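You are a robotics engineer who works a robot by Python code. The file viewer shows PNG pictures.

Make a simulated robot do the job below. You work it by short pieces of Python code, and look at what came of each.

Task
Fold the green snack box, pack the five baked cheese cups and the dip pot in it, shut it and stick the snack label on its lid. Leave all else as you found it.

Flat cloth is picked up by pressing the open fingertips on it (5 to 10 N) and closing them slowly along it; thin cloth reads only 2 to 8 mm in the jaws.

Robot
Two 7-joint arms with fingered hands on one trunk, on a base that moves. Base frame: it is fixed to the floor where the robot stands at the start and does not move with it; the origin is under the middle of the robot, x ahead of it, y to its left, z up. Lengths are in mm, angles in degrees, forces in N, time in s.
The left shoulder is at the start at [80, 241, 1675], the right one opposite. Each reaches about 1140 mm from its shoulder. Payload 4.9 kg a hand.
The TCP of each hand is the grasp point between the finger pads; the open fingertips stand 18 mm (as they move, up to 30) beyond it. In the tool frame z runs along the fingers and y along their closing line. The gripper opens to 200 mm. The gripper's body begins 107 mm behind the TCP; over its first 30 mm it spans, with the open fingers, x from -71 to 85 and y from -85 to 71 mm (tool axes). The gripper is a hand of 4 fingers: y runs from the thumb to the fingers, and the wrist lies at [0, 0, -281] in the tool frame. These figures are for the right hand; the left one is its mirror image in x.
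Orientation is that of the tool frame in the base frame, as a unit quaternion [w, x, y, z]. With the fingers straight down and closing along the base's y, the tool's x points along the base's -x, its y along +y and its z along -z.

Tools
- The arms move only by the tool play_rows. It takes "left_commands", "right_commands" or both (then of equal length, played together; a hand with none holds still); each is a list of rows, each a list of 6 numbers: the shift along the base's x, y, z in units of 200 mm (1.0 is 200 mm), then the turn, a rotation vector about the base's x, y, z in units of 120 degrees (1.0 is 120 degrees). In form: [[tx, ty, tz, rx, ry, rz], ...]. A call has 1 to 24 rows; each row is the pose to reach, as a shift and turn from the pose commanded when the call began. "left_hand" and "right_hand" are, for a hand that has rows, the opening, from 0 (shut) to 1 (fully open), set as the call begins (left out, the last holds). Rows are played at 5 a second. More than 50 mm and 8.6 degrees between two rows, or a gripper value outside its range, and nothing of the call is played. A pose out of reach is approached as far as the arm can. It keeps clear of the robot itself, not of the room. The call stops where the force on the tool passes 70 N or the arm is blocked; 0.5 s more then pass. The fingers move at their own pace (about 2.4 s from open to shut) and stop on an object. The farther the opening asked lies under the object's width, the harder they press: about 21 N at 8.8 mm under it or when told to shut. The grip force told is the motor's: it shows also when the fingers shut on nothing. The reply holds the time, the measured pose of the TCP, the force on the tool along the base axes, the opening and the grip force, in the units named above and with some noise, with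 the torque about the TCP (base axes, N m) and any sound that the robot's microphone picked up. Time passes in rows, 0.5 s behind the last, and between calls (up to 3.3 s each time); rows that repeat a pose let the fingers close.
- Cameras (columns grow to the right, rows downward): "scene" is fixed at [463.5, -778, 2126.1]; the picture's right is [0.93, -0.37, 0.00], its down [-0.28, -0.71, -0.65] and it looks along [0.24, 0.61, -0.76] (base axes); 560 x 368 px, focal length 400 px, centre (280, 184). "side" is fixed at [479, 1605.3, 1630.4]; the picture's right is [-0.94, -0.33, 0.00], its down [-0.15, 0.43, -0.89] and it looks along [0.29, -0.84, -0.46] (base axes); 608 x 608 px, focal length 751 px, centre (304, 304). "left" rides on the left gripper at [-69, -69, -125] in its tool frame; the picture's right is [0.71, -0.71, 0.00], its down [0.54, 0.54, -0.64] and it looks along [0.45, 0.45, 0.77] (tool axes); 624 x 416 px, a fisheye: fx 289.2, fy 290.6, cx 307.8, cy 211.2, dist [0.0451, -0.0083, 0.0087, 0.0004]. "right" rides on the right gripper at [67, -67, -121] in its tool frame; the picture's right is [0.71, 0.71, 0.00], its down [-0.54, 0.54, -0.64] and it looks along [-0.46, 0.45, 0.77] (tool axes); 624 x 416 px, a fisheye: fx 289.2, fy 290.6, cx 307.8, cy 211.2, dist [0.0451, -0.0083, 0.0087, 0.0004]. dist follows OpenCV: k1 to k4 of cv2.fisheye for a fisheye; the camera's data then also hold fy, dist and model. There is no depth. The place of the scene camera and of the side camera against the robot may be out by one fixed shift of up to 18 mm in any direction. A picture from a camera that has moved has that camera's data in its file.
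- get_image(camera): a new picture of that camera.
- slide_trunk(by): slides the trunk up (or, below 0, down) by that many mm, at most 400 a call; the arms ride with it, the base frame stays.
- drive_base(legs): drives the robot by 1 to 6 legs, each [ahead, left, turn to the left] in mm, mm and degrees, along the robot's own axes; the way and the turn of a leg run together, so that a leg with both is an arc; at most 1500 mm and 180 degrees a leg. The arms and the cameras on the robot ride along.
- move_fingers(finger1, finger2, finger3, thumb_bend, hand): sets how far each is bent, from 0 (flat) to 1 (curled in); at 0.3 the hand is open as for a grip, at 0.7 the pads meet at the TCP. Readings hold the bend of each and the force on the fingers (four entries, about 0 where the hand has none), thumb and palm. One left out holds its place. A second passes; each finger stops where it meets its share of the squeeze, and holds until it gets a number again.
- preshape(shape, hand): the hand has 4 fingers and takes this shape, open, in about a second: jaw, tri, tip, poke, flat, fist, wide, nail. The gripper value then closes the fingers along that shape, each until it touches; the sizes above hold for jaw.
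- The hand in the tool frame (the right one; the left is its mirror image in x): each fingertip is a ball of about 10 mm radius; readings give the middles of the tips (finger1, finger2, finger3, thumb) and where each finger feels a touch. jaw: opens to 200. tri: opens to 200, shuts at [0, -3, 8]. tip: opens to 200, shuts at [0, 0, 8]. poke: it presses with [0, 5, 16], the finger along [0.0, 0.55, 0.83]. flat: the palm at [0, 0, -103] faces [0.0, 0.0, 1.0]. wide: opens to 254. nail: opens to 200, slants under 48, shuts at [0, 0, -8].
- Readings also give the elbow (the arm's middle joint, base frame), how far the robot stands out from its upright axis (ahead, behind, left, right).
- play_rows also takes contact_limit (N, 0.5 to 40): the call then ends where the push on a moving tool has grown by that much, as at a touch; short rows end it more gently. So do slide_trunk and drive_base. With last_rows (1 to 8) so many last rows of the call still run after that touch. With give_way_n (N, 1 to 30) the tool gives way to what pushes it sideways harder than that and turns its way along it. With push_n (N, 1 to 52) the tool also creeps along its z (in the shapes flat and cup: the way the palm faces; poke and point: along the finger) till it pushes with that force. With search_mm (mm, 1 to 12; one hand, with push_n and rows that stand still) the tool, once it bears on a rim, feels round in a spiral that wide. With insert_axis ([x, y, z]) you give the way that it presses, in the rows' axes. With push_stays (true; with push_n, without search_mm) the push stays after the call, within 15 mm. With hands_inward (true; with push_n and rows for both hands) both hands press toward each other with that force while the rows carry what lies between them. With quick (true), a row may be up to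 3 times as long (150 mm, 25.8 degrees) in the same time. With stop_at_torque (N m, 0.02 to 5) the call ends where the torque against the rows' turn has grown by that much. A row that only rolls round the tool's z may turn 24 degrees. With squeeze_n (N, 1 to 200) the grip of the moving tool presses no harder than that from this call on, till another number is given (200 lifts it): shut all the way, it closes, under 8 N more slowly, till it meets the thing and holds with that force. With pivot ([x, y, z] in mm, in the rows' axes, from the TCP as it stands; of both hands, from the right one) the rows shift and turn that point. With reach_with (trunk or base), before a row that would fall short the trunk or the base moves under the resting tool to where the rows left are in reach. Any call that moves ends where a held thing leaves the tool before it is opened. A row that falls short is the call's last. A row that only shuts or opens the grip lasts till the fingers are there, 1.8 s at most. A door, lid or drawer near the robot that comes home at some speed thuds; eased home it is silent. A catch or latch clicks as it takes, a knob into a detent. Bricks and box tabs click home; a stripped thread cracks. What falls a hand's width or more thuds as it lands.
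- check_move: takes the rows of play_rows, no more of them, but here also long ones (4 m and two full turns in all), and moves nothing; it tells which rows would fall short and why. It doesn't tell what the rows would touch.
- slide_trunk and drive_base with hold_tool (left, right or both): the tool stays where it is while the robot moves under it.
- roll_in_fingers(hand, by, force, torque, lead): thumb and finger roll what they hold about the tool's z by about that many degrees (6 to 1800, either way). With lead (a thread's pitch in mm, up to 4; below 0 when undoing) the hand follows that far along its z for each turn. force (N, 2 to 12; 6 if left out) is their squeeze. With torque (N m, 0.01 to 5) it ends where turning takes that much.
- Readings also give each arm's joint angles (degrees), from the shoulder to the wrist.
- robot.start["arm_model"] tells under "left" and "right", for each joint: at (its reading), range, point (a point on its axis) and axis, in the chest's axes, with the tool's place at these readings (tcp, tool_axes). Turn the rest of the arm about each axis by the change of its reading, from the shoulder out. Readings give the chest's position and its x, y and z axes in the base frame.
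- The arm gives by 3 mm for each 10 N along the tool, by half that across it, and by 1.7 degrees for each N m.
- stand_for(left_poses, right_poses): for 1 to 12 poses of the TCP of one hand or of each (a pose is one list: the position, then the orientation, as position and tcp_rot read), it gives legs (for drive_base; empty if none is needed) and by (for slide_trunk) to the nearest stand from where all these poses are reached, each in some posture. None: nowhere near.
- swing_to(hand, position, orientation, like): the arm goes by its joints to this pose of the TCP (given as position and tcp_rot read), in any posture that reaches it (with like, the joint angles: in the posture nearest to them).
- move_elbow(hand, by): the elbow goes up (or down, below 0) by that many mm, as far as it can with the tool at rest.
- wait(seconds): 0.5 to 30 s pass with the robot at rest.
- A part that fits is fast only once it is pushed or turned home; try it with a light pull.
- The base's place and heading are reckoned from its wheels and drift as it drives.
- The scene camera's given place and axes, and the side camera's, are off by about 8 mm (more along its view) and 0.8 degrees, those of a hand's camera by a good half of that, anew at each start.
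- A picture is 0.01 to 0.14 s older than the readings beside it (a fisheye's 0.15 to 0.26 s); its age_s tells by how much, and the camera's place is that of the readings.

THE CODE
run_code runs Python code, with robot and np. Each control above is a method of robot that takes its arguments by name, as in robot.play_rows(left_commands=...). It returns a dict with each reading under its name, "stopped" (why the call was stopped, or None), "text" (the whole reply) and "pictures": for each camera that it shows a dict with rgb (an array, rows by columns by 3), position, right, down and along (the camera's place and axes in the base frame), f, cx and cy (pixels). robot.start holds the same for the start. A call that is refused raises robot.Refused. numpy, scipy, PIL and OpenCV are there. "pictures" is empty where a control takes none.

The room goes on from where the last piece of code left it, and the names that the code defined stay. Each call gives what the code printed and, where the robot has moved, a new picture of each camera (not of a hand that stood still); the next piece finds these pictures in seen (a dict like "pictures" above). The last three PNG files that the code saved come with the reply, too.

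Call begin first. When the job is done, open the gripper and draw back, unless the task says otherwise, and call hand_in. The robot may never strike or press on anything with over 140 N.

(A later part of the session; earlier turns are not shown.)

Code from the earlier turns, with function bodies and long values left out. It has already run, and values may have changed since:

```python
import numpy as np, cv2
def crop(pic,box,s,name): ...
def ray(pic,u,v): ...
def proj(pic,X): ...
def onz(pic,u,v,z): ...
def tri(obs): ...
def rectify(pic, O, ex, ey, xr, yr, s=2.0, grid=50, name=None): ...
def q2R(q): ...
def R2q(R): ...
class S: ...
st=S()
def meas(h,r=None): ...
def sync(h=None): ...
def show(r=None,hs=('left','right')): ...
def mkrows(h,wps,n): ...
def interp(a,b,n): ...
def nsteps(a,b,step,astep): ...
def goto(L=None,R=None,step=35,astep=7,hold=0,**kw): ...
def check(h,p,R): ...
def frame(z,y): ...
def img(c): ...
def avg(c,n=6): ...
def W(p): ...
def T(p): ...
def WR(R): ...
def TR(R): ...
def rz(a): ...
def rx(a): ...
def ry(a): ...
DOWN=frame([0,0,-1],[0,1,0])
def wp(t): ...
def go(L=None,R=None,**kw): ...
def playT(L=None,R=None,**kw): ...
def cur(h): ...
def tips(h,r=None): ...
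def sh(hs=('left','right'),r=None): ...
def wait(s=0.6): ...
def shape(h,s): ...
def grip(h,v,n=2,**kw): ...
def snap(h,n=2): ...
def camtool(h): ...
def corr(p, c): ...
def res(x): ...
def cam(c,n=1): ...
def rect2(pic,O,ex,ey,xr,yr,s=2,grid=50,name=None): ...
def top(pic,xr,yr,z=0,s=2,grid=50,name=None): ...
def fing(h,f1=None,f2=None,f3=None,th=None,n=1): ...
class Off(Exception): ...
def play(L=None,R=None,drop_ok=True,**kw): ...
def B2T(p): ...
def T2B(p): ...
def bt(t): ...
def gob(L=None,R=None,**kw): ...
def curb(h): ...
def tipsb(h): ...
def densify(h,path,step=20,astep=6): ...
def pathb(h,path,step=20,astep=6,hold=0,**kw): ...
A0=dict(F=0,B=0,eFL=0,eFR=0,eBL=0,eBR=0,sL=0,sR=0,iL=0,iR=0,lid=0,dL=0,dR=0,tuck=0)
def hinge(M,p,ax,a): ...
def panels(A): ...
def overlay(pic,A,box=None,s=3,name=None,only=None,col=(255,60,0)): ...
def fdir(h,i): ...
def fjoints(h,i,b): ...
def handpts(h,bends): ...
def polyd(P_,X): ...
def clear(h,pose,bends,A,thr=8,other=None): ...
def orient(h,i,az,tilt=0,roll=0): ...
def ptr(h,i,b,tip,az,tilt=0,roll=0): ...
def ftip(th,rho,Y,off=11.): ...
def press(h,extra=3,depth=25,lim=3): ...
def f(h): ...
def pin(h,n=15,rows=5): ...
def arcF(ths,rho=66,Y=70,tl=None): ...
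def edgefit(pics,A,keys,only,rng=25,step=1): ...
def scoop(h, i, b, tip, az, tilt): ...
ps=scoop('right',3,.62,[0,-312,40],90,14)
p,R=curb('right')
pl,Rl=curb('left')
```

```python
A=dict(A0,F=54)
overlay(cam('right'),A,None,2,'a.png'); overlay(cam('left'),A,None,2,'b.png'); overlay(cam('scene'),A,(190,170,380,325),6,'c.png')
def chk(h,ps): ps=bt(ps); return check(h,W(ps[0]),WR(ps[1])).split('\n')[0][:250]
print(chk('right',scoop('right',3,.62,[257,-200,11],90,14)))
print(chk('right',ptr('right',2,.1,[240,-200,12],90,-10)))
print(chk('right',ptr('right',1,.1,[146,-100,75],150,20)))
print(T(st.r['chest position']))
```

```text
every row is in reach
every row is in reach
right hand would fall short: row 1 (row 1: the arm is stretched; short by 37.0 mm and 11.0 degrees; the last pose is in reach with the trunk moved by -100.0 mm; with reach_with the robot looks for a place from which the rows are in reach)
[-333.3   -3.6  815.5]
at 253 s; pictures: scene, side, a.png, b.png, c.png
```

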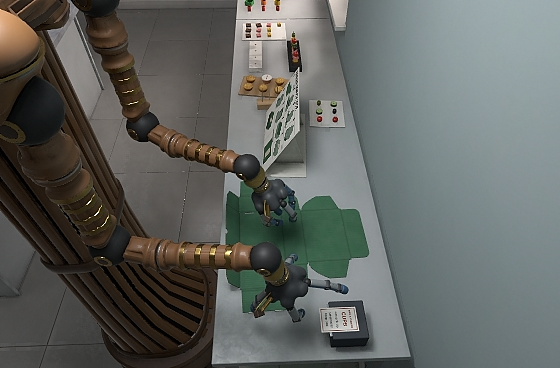

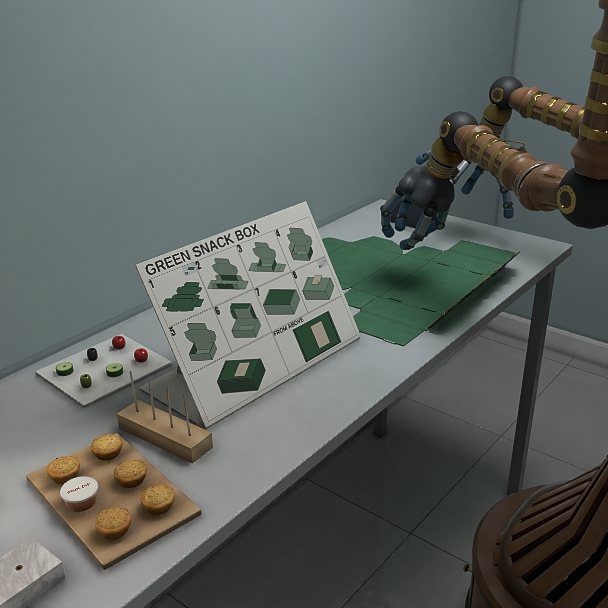

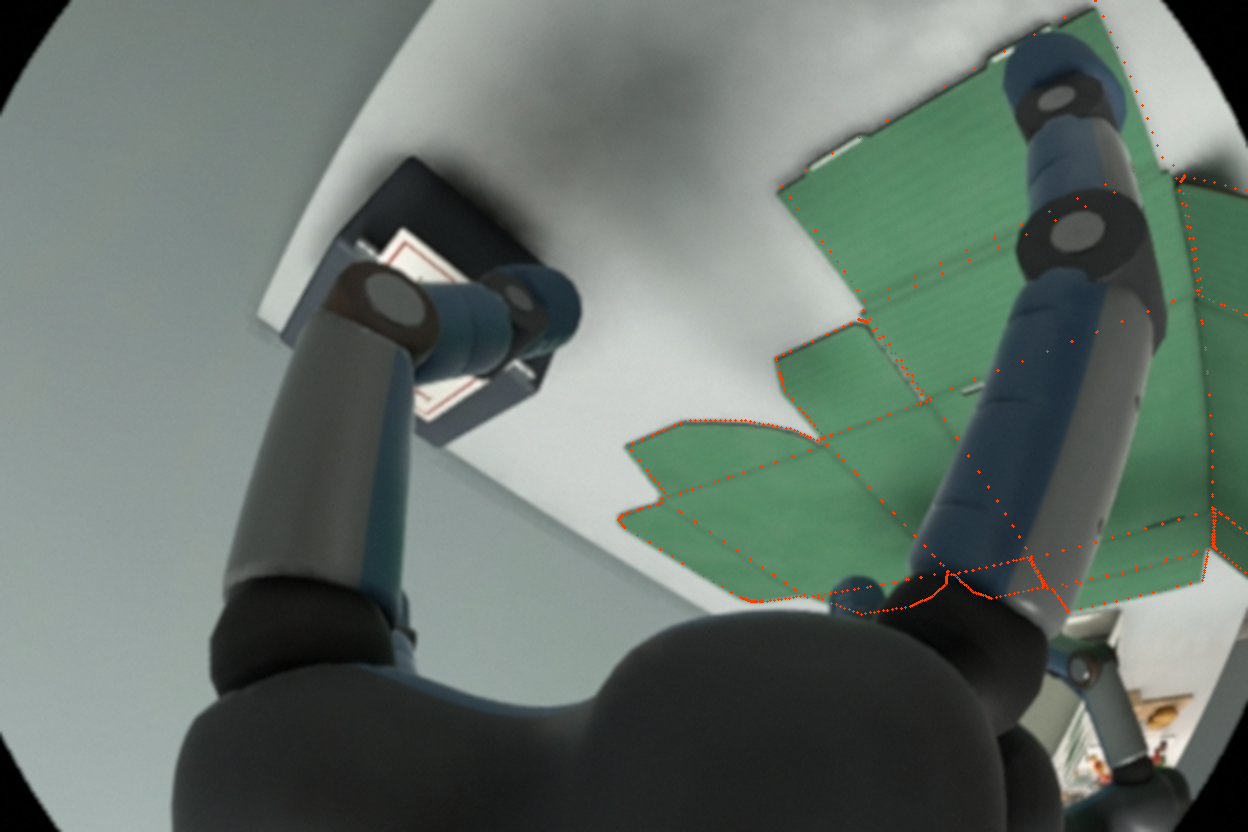

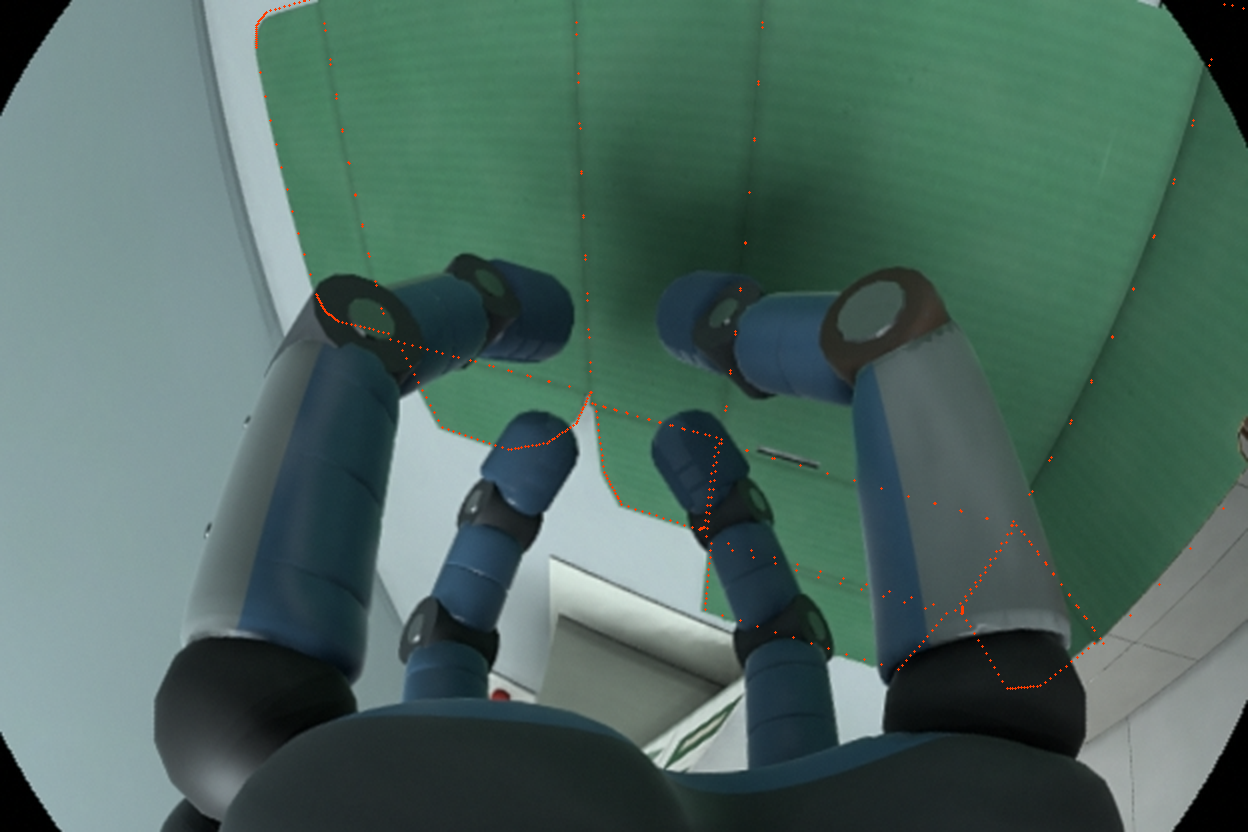

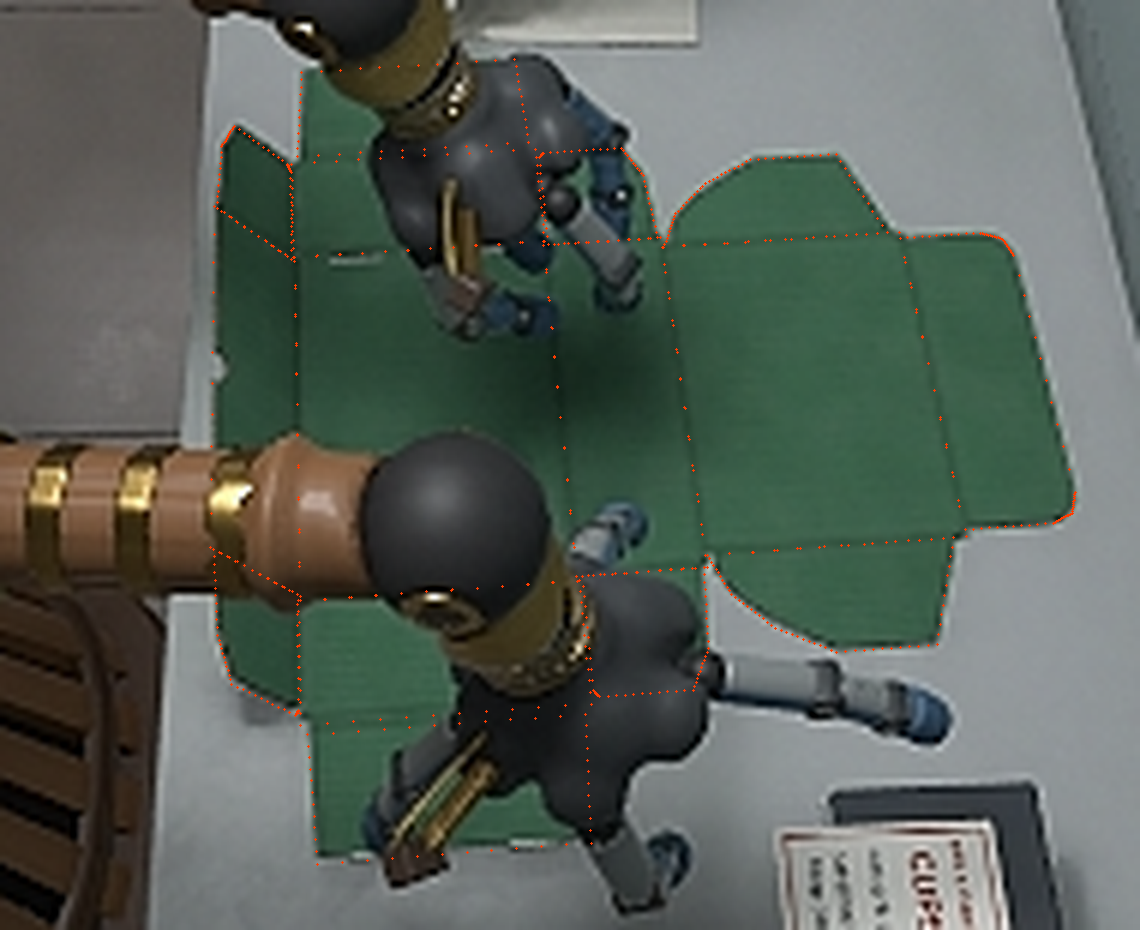

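```python
BX=[147.6,-5.0,2.3]
gob(L=([0,10,110],rz(-45)*DOWN)); wait(); sync('left'); gob(L=([0,10,28],rz(-45)*DOWN)); press('left',2); pin('left',25)
ps=scoop('right',3,.62,[257,-200,11],90,16); print(clear('right',ps,[0,0,0,.62],A,thr=25))
gob(R=(ps[0]+[0,0,110],ps[1])); wait(); sync('right'); gob(R=(ps[0]+[0,0,12],ps[1]))
press('right',1.5,depth=18,lim=2); print(tipsb('right')[3],f('right'))
p,R=curb('right')
gob(R=(p+[0,20,0],R),step=2,contact_limit=4); wait(); print(tipsb('right')[3],f('right'),st.r.get('right_touch'),curb('right')[0]-p); sh(['left'])
```

```text
>> stopped in row 6 (left hand): the force on the tool changed by as much as was asked
touch at [146.2   4.7  22.1]
f4.2-dR:8 f4.2-table:0
  >> stopped in row 9 (right hand): the force on the tool changed by as much as was asked
touch at [ 413.4 -166.5   27. ]
[ 258.  -197.9   11. ] [ 0.1 -0.7  0.3]
  >> stopped in row 8 (right hand): the force on the tool changed by as much as was asked
[ 257.3 -185.4   12. ] [ 0.6 -2.6  0.1] [None, None, None, [-1.1, -26.5, 16.9]] [-0.3 11.3  0.2]
t 271.7 stopped None
  left p [149.3   3.9  21.1] z [-0.0, -0.0, -1.0] F [-4.5  2.2 27.3] w 39.8 ff [7.0, 6.9, 7.2, 0.0, 4.0, 0.0] j [-16, 2, -14, 84, 1, -86, 78]
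     tips [[171.2, -16.3, 12.9], [169.7, 26.3, 12.4], [127.3, 23.6, 13.1], [128.8, -18.3, 13.3]]
at 272 s; pictures: scene, right, left, side
```

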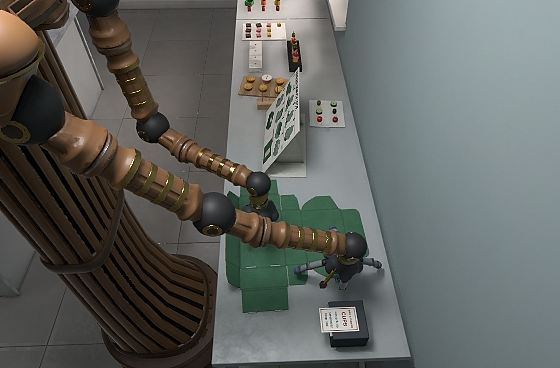

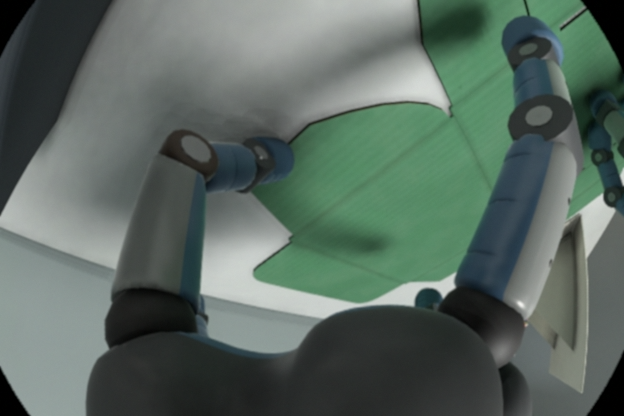

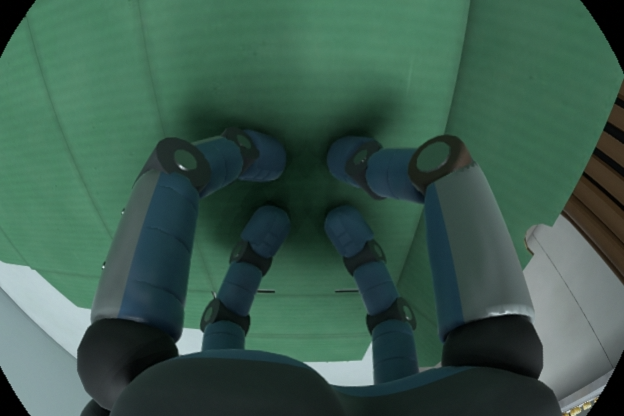

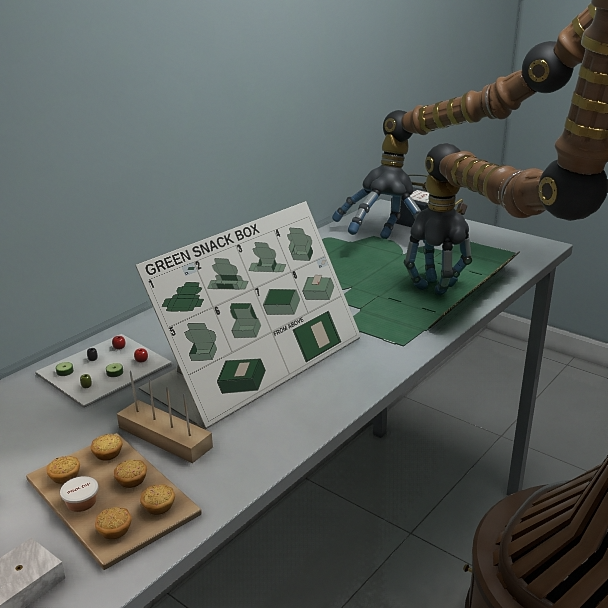

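```python
p,R=curb('right')
def dpath(t,pre=2.0):
    t=np.radians(t); return p+[0,69*(1-np.cos(t))+pre*np.cos(t),69*np.sin(t)-pre*np.sin(t)]
t0=0
for t in [0.01,8,18,30,40,50,58]:
    pathb('right',[(dpath(a),R) for a in np.linspace(t0,t,4)[1:]],step=6,hold=1); t0=t
    print(t,tipsb('right')[3],f('right'),st.r.get('right_touch'))
    if np.linalg.norm(f('right'))<0.8 and t>1: print('lost'); break
overlay(cam('right'),dict(A,dR=t),None,2,'a.png',only=['lid','dR','B'])
```

```text
0.01 [ 258.9 -183.9   12.9] [-0.  -2.9  3.5] [None, None, None, [0.0, -27.8, 19.1]]
8 [ 260.  -184.2   18.9] [-0.4 -0.7  0.8] None
18 [ 258.  -181.7   30.2] [-0.8 -0.1  0.9] None
30 [ 257.4 -175.2   42.1] [-0.3  0.1  0. ] None
lost
at 277 s; pictures: scene, right, side, a.png
```

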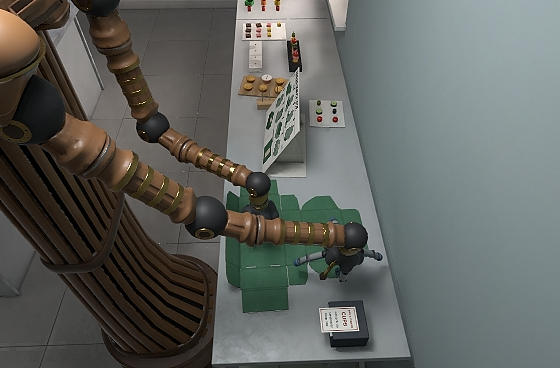

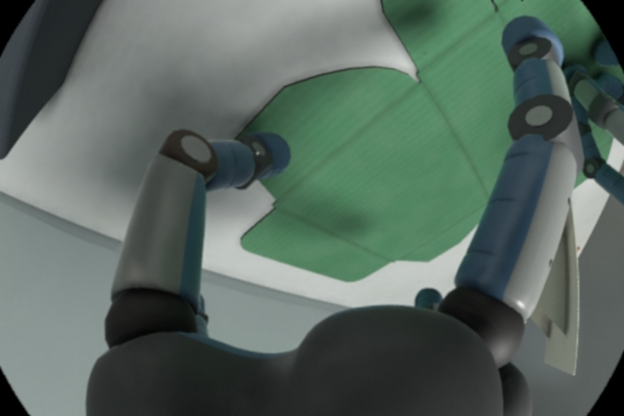

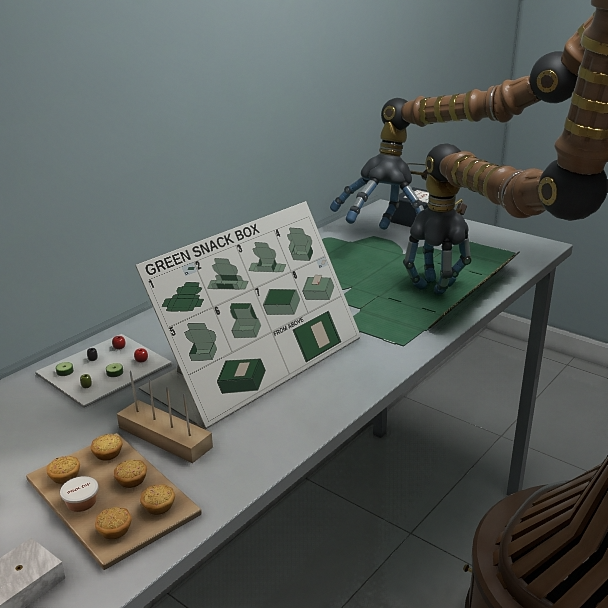

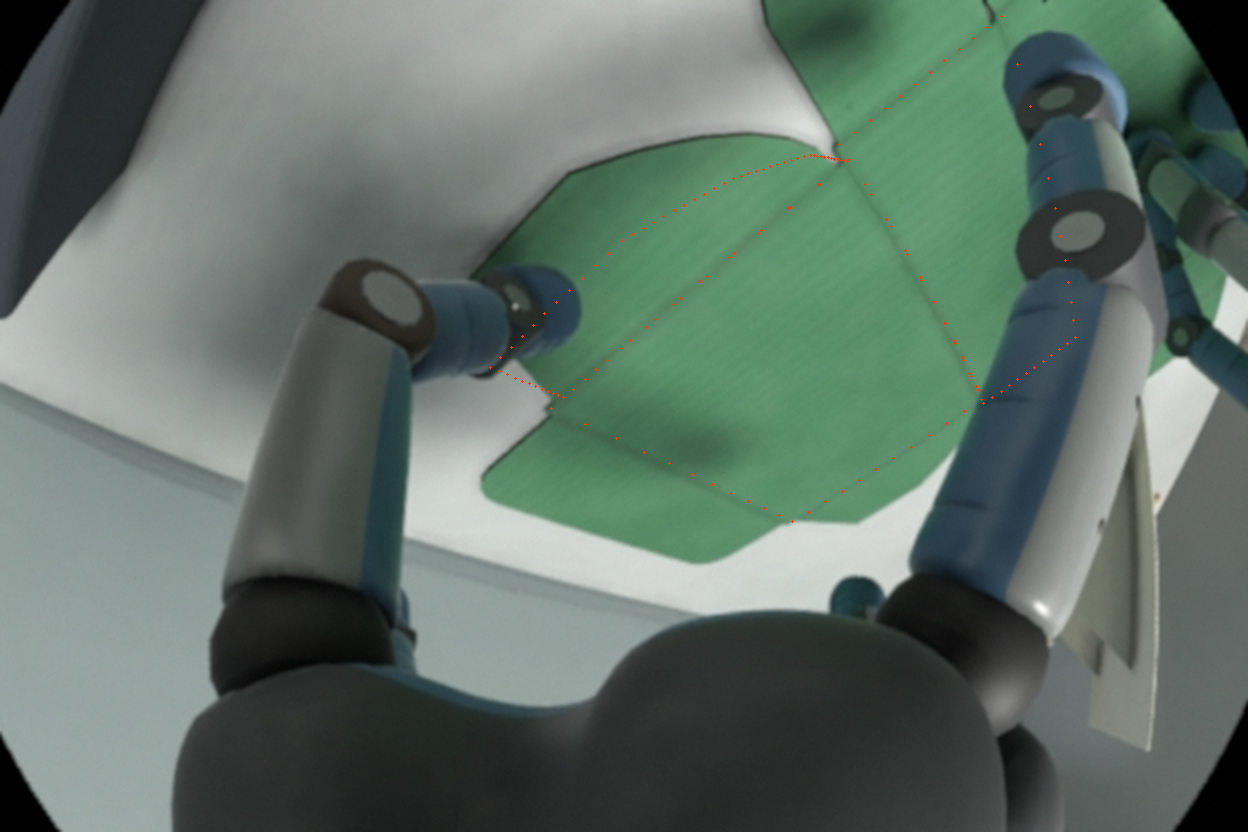

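```python
ps=scoop('right',3,.62,[257,-200,11],90,14)
gob(R=(ps[0]+[0,0,30],ps[1]))
sync('left'); pl,Rl=curb('left'); gob(L=(pl+[0,0,25],Rl)); gob(L=([168,55,40],rz(-45)*DOWN)); wait(); sync(); gob(L=([168,55,28],rz(-45)*DOWN)); press('left',2); pin('left',25)
gob(R=(ps[0]+[0,0,12],ps[1])); press('right',2.0,depth=18,lim=2); print(tipsb('right')[3],f('right'))
p,R=curb('right')
for dy in [10,14,17,20,22]:
    gob(R=(p+[0,dy,0],R),step=3,hold=2); F=f('right'); print(dy,tipsb('right')[3],F,st.r.get('right_touch'))
    if F[1]<-8: break
```

```text
>> stopped in row 5 (left hand): the force on the tool changed by as much as was asked
touch at [312.9  56.3  21.7]
  >> stopped in row 8 (right hand): the force on the tool changed by as much as was asked
touch at [ 408.8 -167.6   25. ]
[ 256.4 -195.9   11. ] [ 0.4 -0.2 -1.2]
10 [ 255.2 -186.8    9.7] [ 0.1 -0.   0.7] [None, None, None, [-1.3, -27.2, 17.7]]
14 [ 254.5 -184.1   11.7] [-0.6 -2.8  3.2] [None, None, None, [0.5, -24.6, 16.8]]
17 [ 256.3 -184.2   11.4] [-0.6 -4.7  7. ] [None, None, None, [-0.1, -28.0, 18.7]]
20 [ 255.4 -184.6   10.8] [ -0.3 -10.    7.8] [None, None, None, [0.1, -28.8, 17.0]]
at 295 s; pictures: scene, right, left, side
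```

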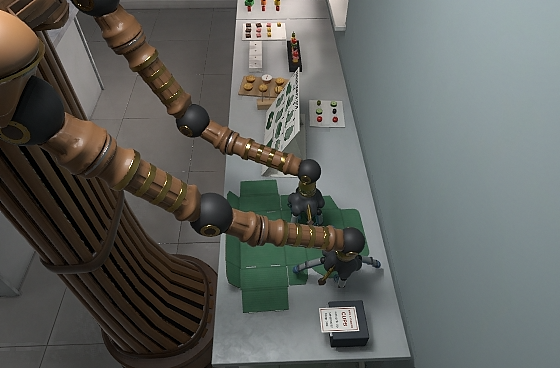

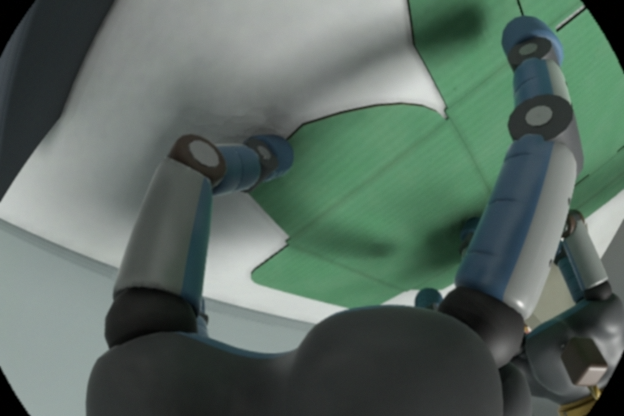

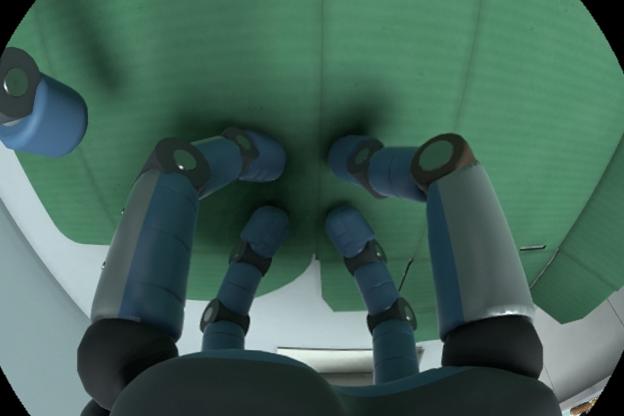

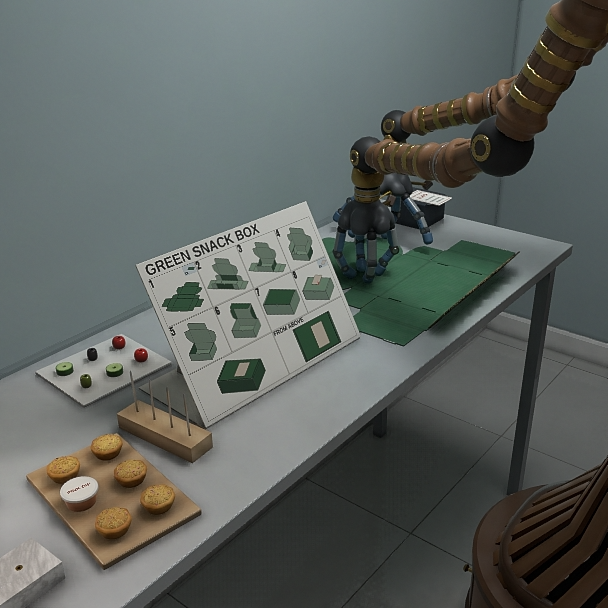

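```python
pc=p+[0,12,2.0]
def dpath(t,Fa=10,Fn=2.2):
    Fn=Fn*min(1,t/30); t=np.radians(t); Fy=Fa*np.cos(t)+Fn*np.sin(t); Fz=-Fa*np.sin(t)+Fn*np.cos(t)
    return pc+[0,69*(1-np.cos(t))+Fy/1.25,69*np.sin(t)+Fz/3]
t0=0
for t in [2,8,18,30,40,50,58]:
    pathb('right',[(dpath(a),R) for a in np.linspace(t0,t,4)[1:]],step=6,hold=1); t0=t
    print(t,tipsb('right')[3],f('right'),st.r.get('right_touch'))
    if np.linalg.norm(f('right'))<1.2: print('lost'); break
overlay(cam('right'),dict(A,dR=t),None,2,'a.png',only=['lid','dR','B'])
```

```text
2 [ 256.4 -184.5   12.4] [ 0.9 -4.5 -0.5] [None, None, None, [0.2, -32.2, 19.1]]
8 [ 255.9 -182.    20.8] [  2.6 -10.8   0.6] [None, None, None, [-0.4, -28.5, 17.7]]
18 [ 254.4 -177.9   34.2] [  1.4 -10.2   2.2] [None, None, None, [1.1, -27.8, 17.9]]
30 [ 255.3 -175.1   46.1] [ 2.2 -6.8  1.3] [None, None, None, [-0.4, -30.9, 18.0]]
40 [ 256.3 -170.2   53.3] [ 0.2 -3.1  0.5] [None, None, None, [-1.9, -34.4, 18.9]]
50 [ 253.9 -157.1   62.8] [-0.7  0.1  0.1] None
lost
at 303 s; pictures: scene, right, side, a.png
```

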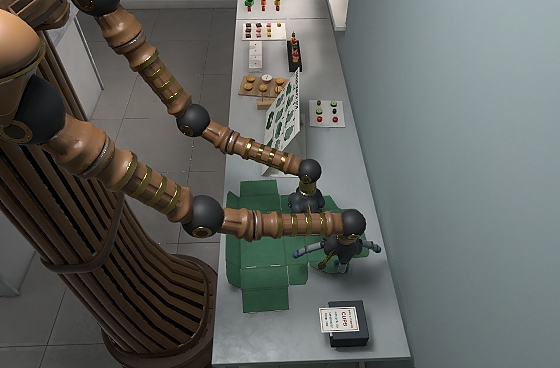

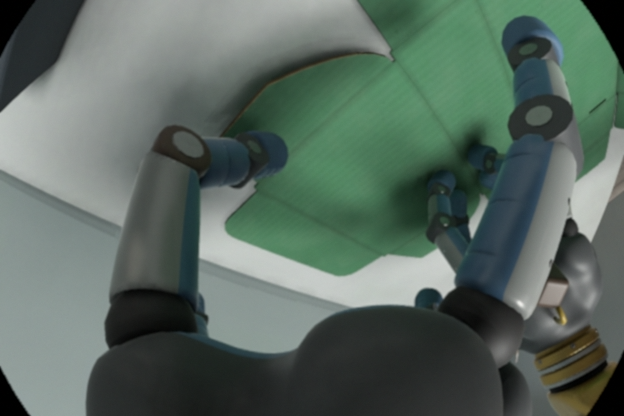

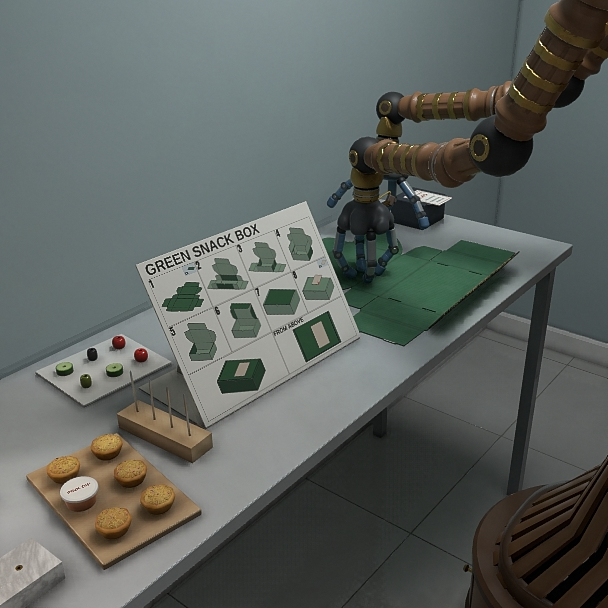

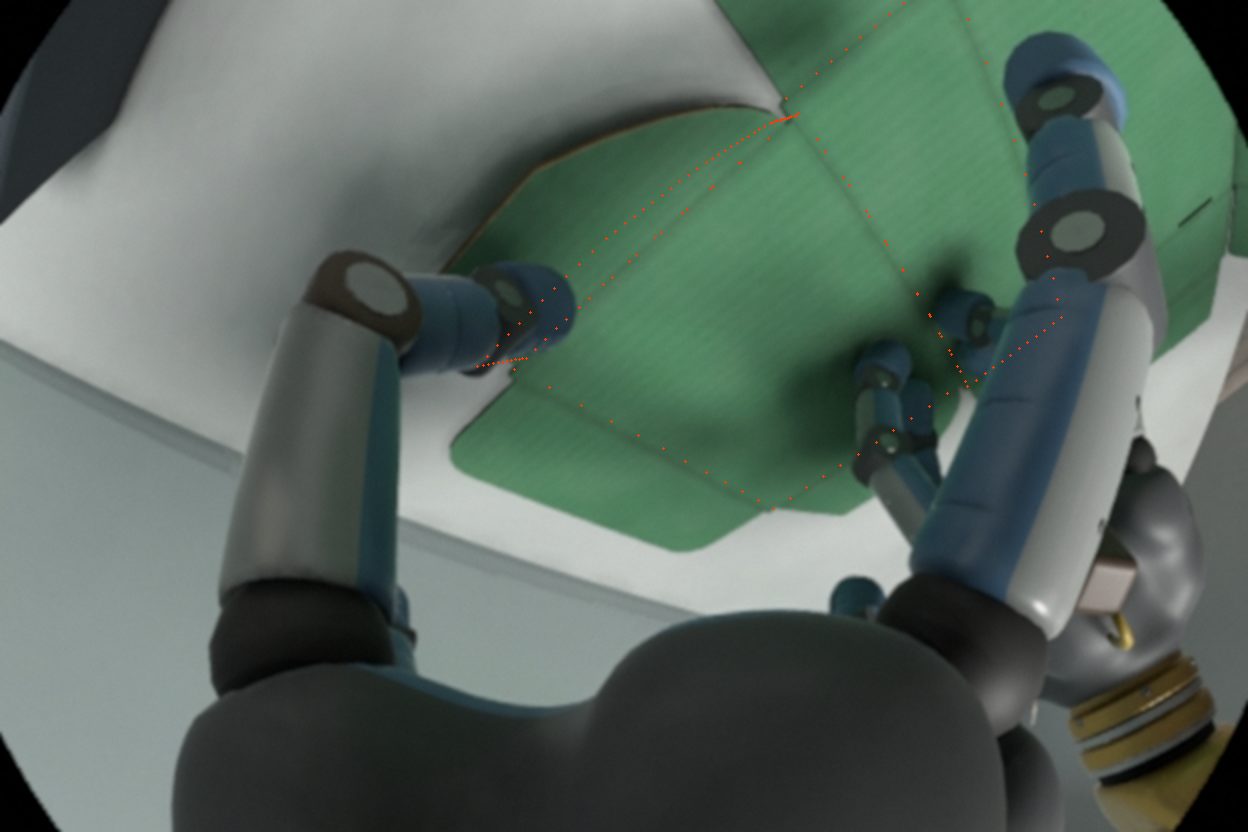

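```python
def angfrom(pic,A,key,panel,vi,uv,lo=-40,hi=200):
    ts=np.arange(lo,hi,0.25); e=[np.linalg.norm(proj(pic,W(B2T(panels(dict(A,**{key:t}))[panel][vi])))-uv) for t in ts]; k=int(np.argmin(e)); return ts[k],round(e[k],1)
pic=cam('right'); print(angfrom(pic,A,'dR','dR',3,np.array([536,170])/2))
ps=scoop('right',3,.62,[257,-205,13],90,16); R=ps[1]
gob(R=(ps[0]+[0,0,45],R)); gob(R=(ps[0]+[0,0,8],R)); wait(); sync('right'); press('right',0.5,depth=16,lim=2)
p,R=curb('right'); print(tipsb('right')[3],st.r['right_fingertips'][3])
for dy in [8,12,16,20,24]:
    gob(R=(p+[0,dy,0],R),step=3,hold=2); F=f('right'); print(dy,tipsb('right')[3],F,st.r.get('right_touch'))
    if F[1]<-6: break
crop(cam('right',2),(150,40,450,280),4,'a.png')
```

```text
(np.float64(24.0), np.float64(7.0))
  >> stopped in row 7 (right hand): the force on the tool changed by as much as was asked
touch at [ 411.2 -172.3   25.5]
[ 257.  -203.7   10.5] [-0.1, -29.1, 7.4]
8 [ 257.3 -198.3   11.8] [-0.1  0.2  0.4] None
12 [ 257.5 -192.7   11.6] [0.1 0.2 0.5] [None, None, None, [3.7, -29.4, 19.5]]
16 [ 257.5 -190.1   11.6] [ 0.2  0.  -0.1] None
20 [ 258.9 -184.9   11.7] [-0.2 -0.2  0.2] None
24 [ 258.2 -178.9   10.2] [0.1 0.  0.3] [None, None, None, [3.6, -30.0, 19.2]]
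at 314 s; pictures: scene, right, side, a.png
```

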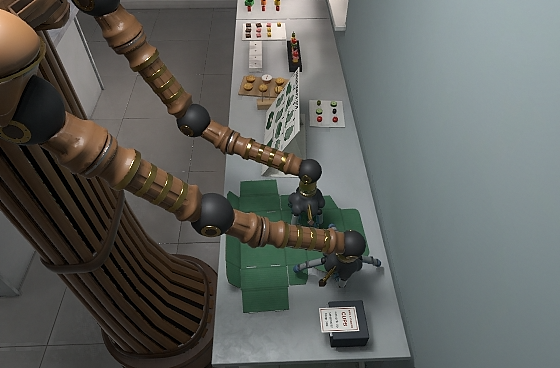

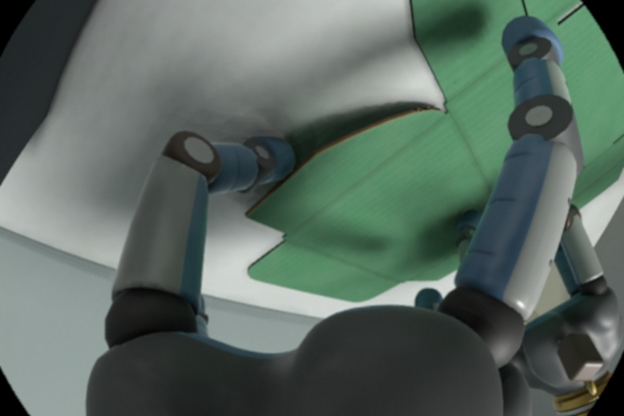

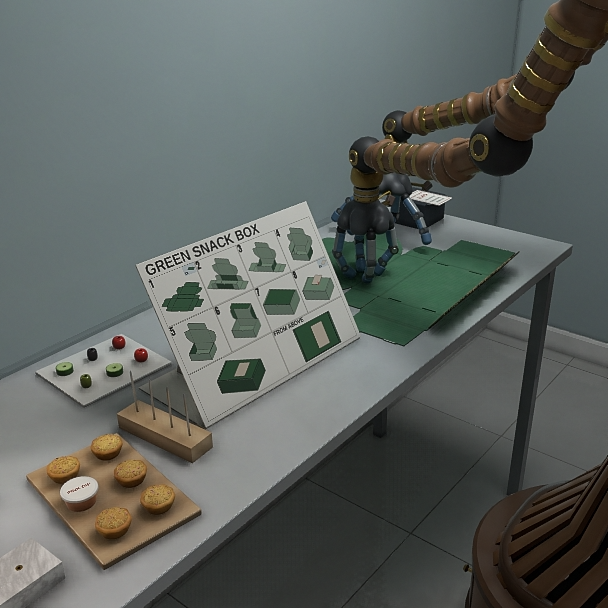

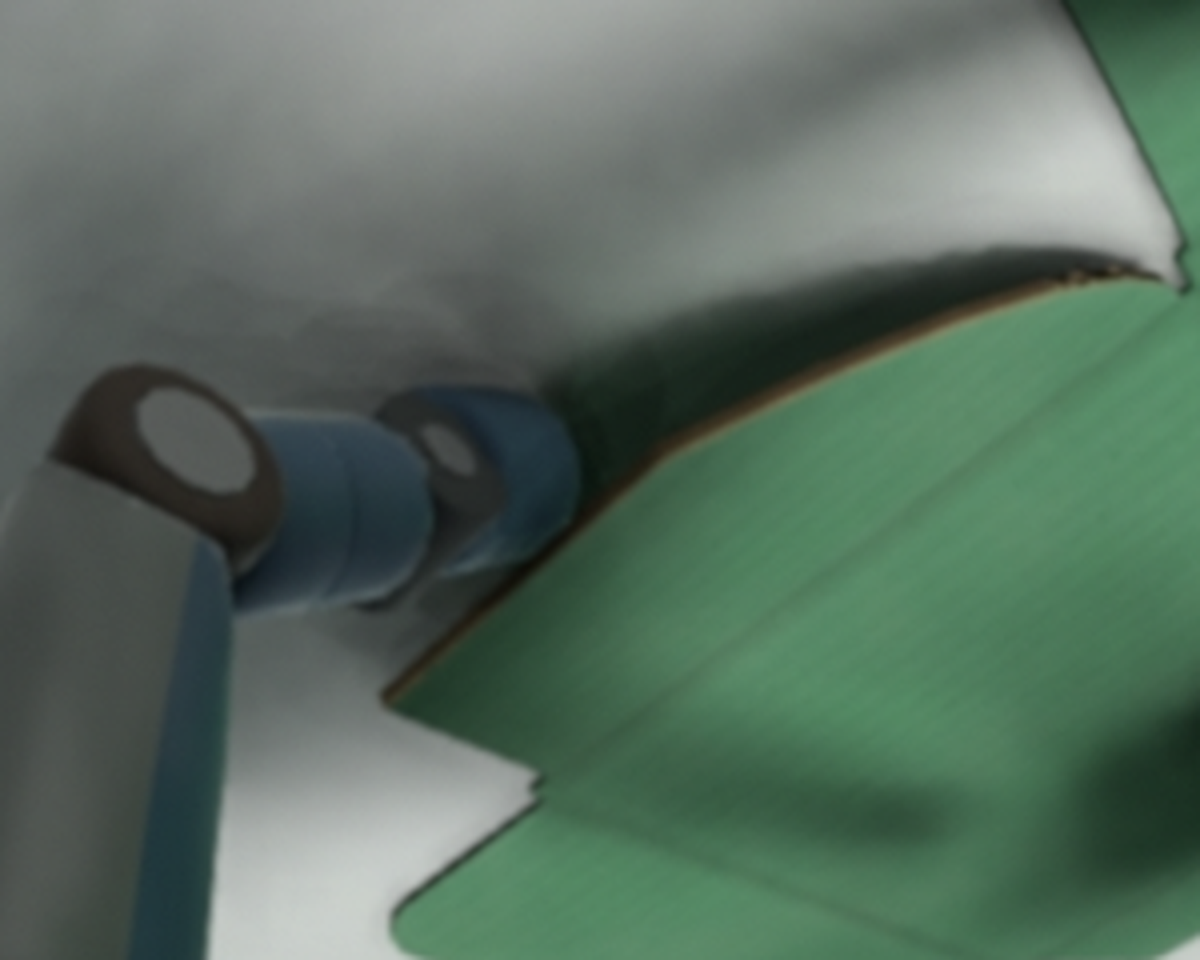

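```python
pathb('right',[(p+[0,-5,4],R),(p+[0,-10,110],R)])
sync('left'); pl,Rl=curb('left'); gob(L=(pl+[0,0,25],Rl)); gob(L=([-15,35,45],rz(-45)*DOWN)); wait(); sync()
gob(R=([90,-280,170],ry(-15)*DOWN))
A=dict(A0,F=54,dR=24)
hold=(np.array([-15,35,21.]),rz(-45)*DOWN); hb=[.62]*4
rb=[.68,.68,.3,.68]
def lidpose(th,lead,d,Y,az,roll,tilt=90,off=11):
    t=np.radians(th); u=np.radians(th+lead)
    tip=np.array([82+78*np.cos(t)+(d-78)*np.cos(u)+off*np.sin(u),Y,.8+78*np.sin(t)+(d-78)*np.sin(u)-off*np.cos(u)])
    R=ry(-roll)*orient('right',2,az+180,-tilt)
    return tip-R.apply(fjoints('right',2,.3)[3]),R
pre=[scoop('right',2,.3,t,55,85) for t in ([200,-235,100],[205,-220,13],[235,-165,13])]
for ps in pre: print(B2T(ps[0]),clear('right',ps,rb,A,thr=15),chk('right',ps))
for th,lead,az,roll in [(9,4,55,0),(15,8,65,10),(25,10,80,22),(35,10,90,35),(50,10,90,50),(70,10,90,70),(85,10,90,80),(100,10,90,85)]:
    ps=lidpose(th,lead,130,-100,az,roll,85); Aa=dict(A,B=th,lid=lead)
    print(th,B2T(ps[0]),clear('right',ps,rb,Aa,thr=12,other=('left',hold,hb)),'|',' '.join(x for x in clear('left',hold,hb,Aa).split() if 'base' not in x and 'table' not in x),chk('right',ps))
```

```text
[ 357.7 -230.4  210.3]  every row is in reach
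[ 362.1 -215.2  123.3] f3.2-table:2 body-disp:3 f3.0-disp:-0 every row is in reach
[ 389.9 -159.1  123.3] f3.2-dR:-2 f3.2-table:2 body-disp:0 every row is in reach
9 [364.5 -95.  124.3] f3.2-lid:-8 f3.1-dR:-11 f3.2-table:3 |  every row is in reach
15 [342.4 -95.8 139.9] f3.2-lid:-6 f3.0-dR:-10 |  every row is in reach
25 [312.  -96.9 156.9] f3.2-lid:-5 f3.0-dR:-8 |  every row is in reach
35 [278.6 -98.2 164.9] f3.2-lid:-4 f3.0-dR:-7 |  every row is in reach
50 [ 234.7 -100.   171. ] f3.2-lid:-4 f3.0-dR:-7 |  every row is in reach
70 [ 176.4 -102.3  161.1] f3.2-lid:-4 f3.0-dR:-7 f1.2-other:-6 f4.2-other:0 |  every row is in reach
85 [ 138.2 -103.8  150.4] f3.2-lid:-4 f3.0-dR:-7 f1.2-other:-18 f2.2-other:-16 f4.2-other:-14 |  every row is in reach
100 [ 102.7 -105.3  139.9] f3.2-lid:-4 f3.0-dR:-6 f1.2-other:11 f2.2-other:-3 f4.2-other:7 | body-lid:-12 neck-lid:-6 neck-tuck:-17 wrist-tuck:-34 every row is in reach
at 322 s; pictures: scene, right, left, side
```

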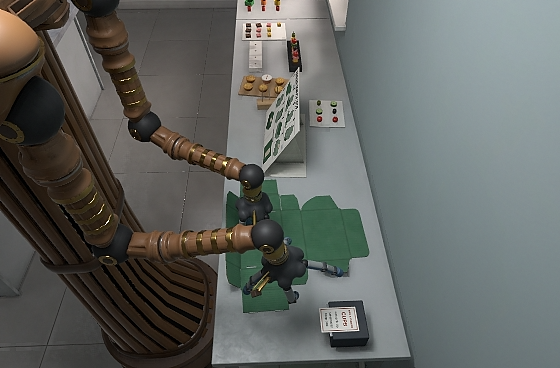

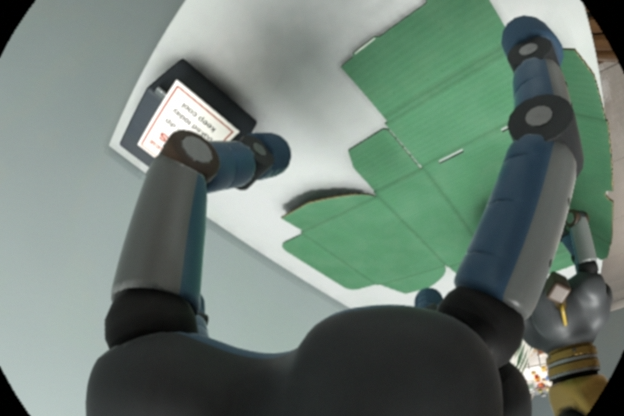

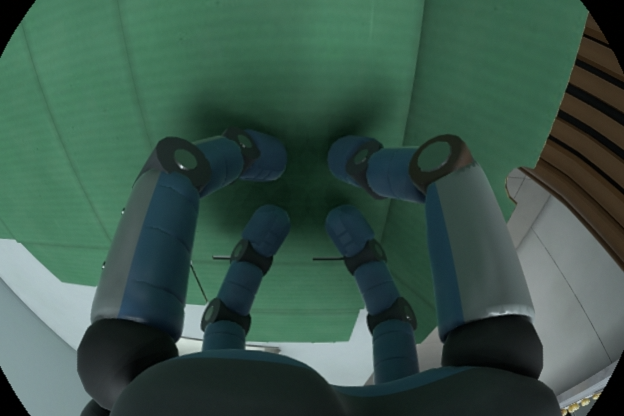

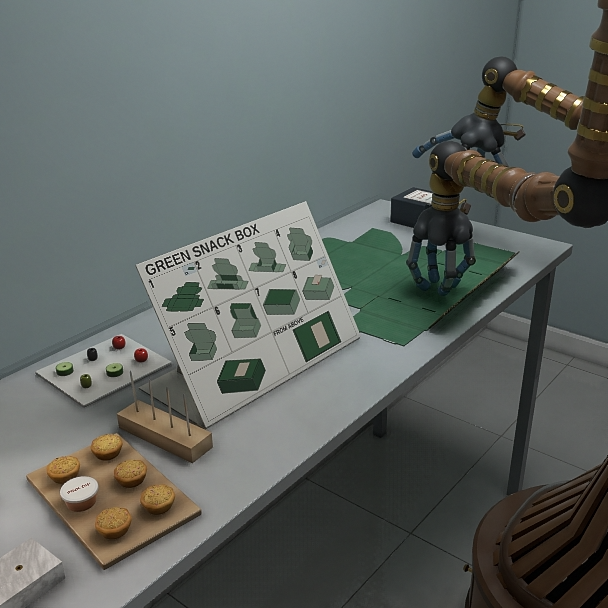

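```python
hold=(np.array([-15,60,21.]),rz(-225)*DOWN)
bb=.35; rb=[.68,.68,bb,.68]
def lidpose(th,lead,d,Y,az,roll,tilt=90,off=11):
    t=np.radians(th); u=np.radians(th+lead)
    tip=np.array([82+78*np.cos(t)+(d-78)*np.cos(u)+off*np.sin(u),Y,.8+78*np.sin(t)+(d-78)*np.sin(u)-off*np.cos(u)])
    R=ry(-roll)*orient('right',2,az+180,-tilt)
    return tip-R.apply(fjoints('right',2,bb)[3]),R
pre=[scoop('right',2,bb,t,38,85) for t in ([170,-215,100],[180,-205,14],[222,-165,13],[222,-140,13])]
for ps in pre: print(B2T(ps[0]),clear('right',ps,rb,A,thr=20),chk('right',ps))
PL=[(9,3,42,0),(15,6,55,10),(25,10,72,22),(35,10,88,35),(50,10,90,50),(70,10,90,68),(85,10,90,78)]
for th,lead,az,roll in PL:
    ps=lidpose(th,lead,132,-108,az,roll,88); Aa=dict(A,B=th,lid=lead)
    print(th,B2T(ps[0]),clear('right',ps,rb,Aa,thr=20,other=('left',hold,hb)),'|',' '.join(x for x in clear('left',hold,hb,Aa).split() if 'base' not in x and 'table' not in x),chk('right',ps))
```

```text
[ 326.5 -212.7  197.8]  every row is in reach
[ 336.1 -202.3  111.8] f3.1-eBR:18 f3.1-table:2 every row is in reach
[ 376.4 -160.6  110.8] f3.2-dR:-2 f3.1-table:1 body-disp:14 every row is in reach
[ 375.4 -135.6  110.8] f3.2-lid:17 f3.0-eBR:18 f3.2-dR:-11 f3.1-table:1 every row is in reach
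9 [ 362.6 -107.5  111.2] f3.1-B:14 f3.2-lid:-1 f3.0-eBR:3 f3.1-dR:-2 f3.1-table:0 |  every row is in reach
15 [ 344.1 -109.   125.8] f3.2-lid:-0 f3.0-eBR:12 f3.2-dR:-0 f3.1-table:15 |  every row is in reach
25 [ 317.3 -110.6  145.8] f3.2-lid:-0 f3.2-dR:-0 |  every row is in reach
35 [ 287.7 -112.1  155.9] f3.2-lid:-0 f3.2-dR:0 |  every row is in reach
50 [ 245.8 -113.7  164.6] f3.2-lid:-0 f3.2-dR:0 |  every row is in reach
70 [ 190.4 -116.   162. ] f3.2-lid:-0 f3.2-dR:0 |  every row is in reach
85 [ 151.6 -117.5  153.6] f3.2-lid:-0 f3.2-dR:0 |  every row is in reach
at 322 s; pictures: scene, side
```

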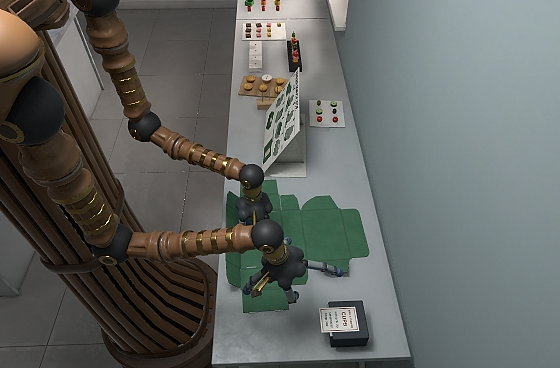

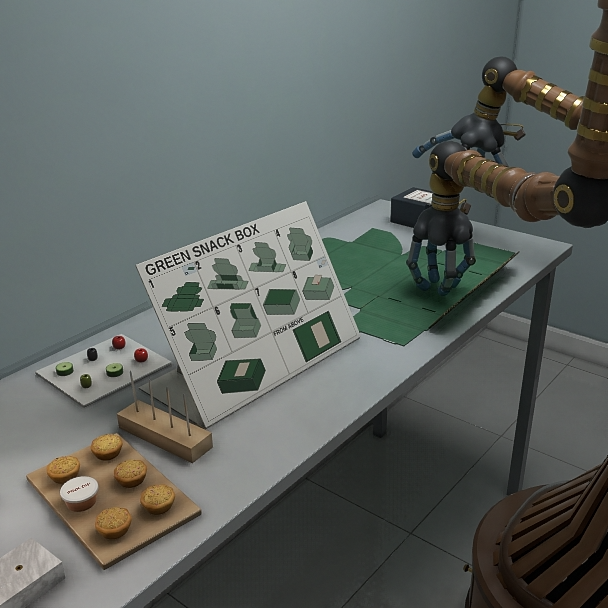

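```python
gob(L=([-15,60,55],rz(-135)*DOWN)); gob(L=([-15,60,45],rz(-225)*DOWN))
fing('right',*rb,n=2)
gob(R=(pre[0][0]+[-30,-40,10],pre[0][1]))
wait(); sync(); gob(L=([-15,60,28],rz(-225)*DOWN)); press('left',2); pin('left',25)
gob(R=pre[0]); wait(); sync('right'); gob(R=(pre[1][0]+[0,0,10],pre[1][1]),step=15)
gob(R=(pre[1][0]+[0,0,0],pre[1][1]),step=3,contact_limit=3); wait(); sh(); print(tipsb('right'),st.r['right_fingertips'])
```

```text
>> stopped in row 5 (left hand): the force on the tool changed by as much as was asked
touch at [129.6  53.1  23. ]
t 347.4 stopped None
  left p [130.1  53.9  21.4] z [0.0, -0.0, -1.0] F [-2.8  1.9 24.5] w 39.9 ff [4.6, 6.0, 4.2, 0.0, 9.7, 0.0] j [-19, -3, -7, 90, 0, -87, -108]
     tips [[109.3, 74.1, 13.3], [110.3, 32.8, 14.2], [152.1, 33.9, 13.4], [150.4, 76.2, 13.6]]
  right p [ 335.  -202.1  111.5] z [0.76, 0.65, -0.09] F [ 0.1 -0.1  0.2] w 6.2 ff [0.0, 0.0, 0.0, 0.0, 0.1, 0.0] j [12, 3, 9, 59, 99, -63, -30]
     tips [[341.7, -196.6, 126.3], [351.0, -208.5, 111.0], [334.7, -202.3, 14.6], [332.1, -184.5, 110.6]]
[[ 186.2 -199.2  126.3]
 [ 195.1 -211.5  111. ]
 [ 179.  -204.7   14.6]
 [ 177.1 -186.8  110.6]] [[15.5, 0.2, 7.3], [0.2, 15.3, 8.0], [-96.6, -0.4, 8.2], [0.0, -15.3, 9.3]]
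at 347 s; pictures: scene, right, left, side
```

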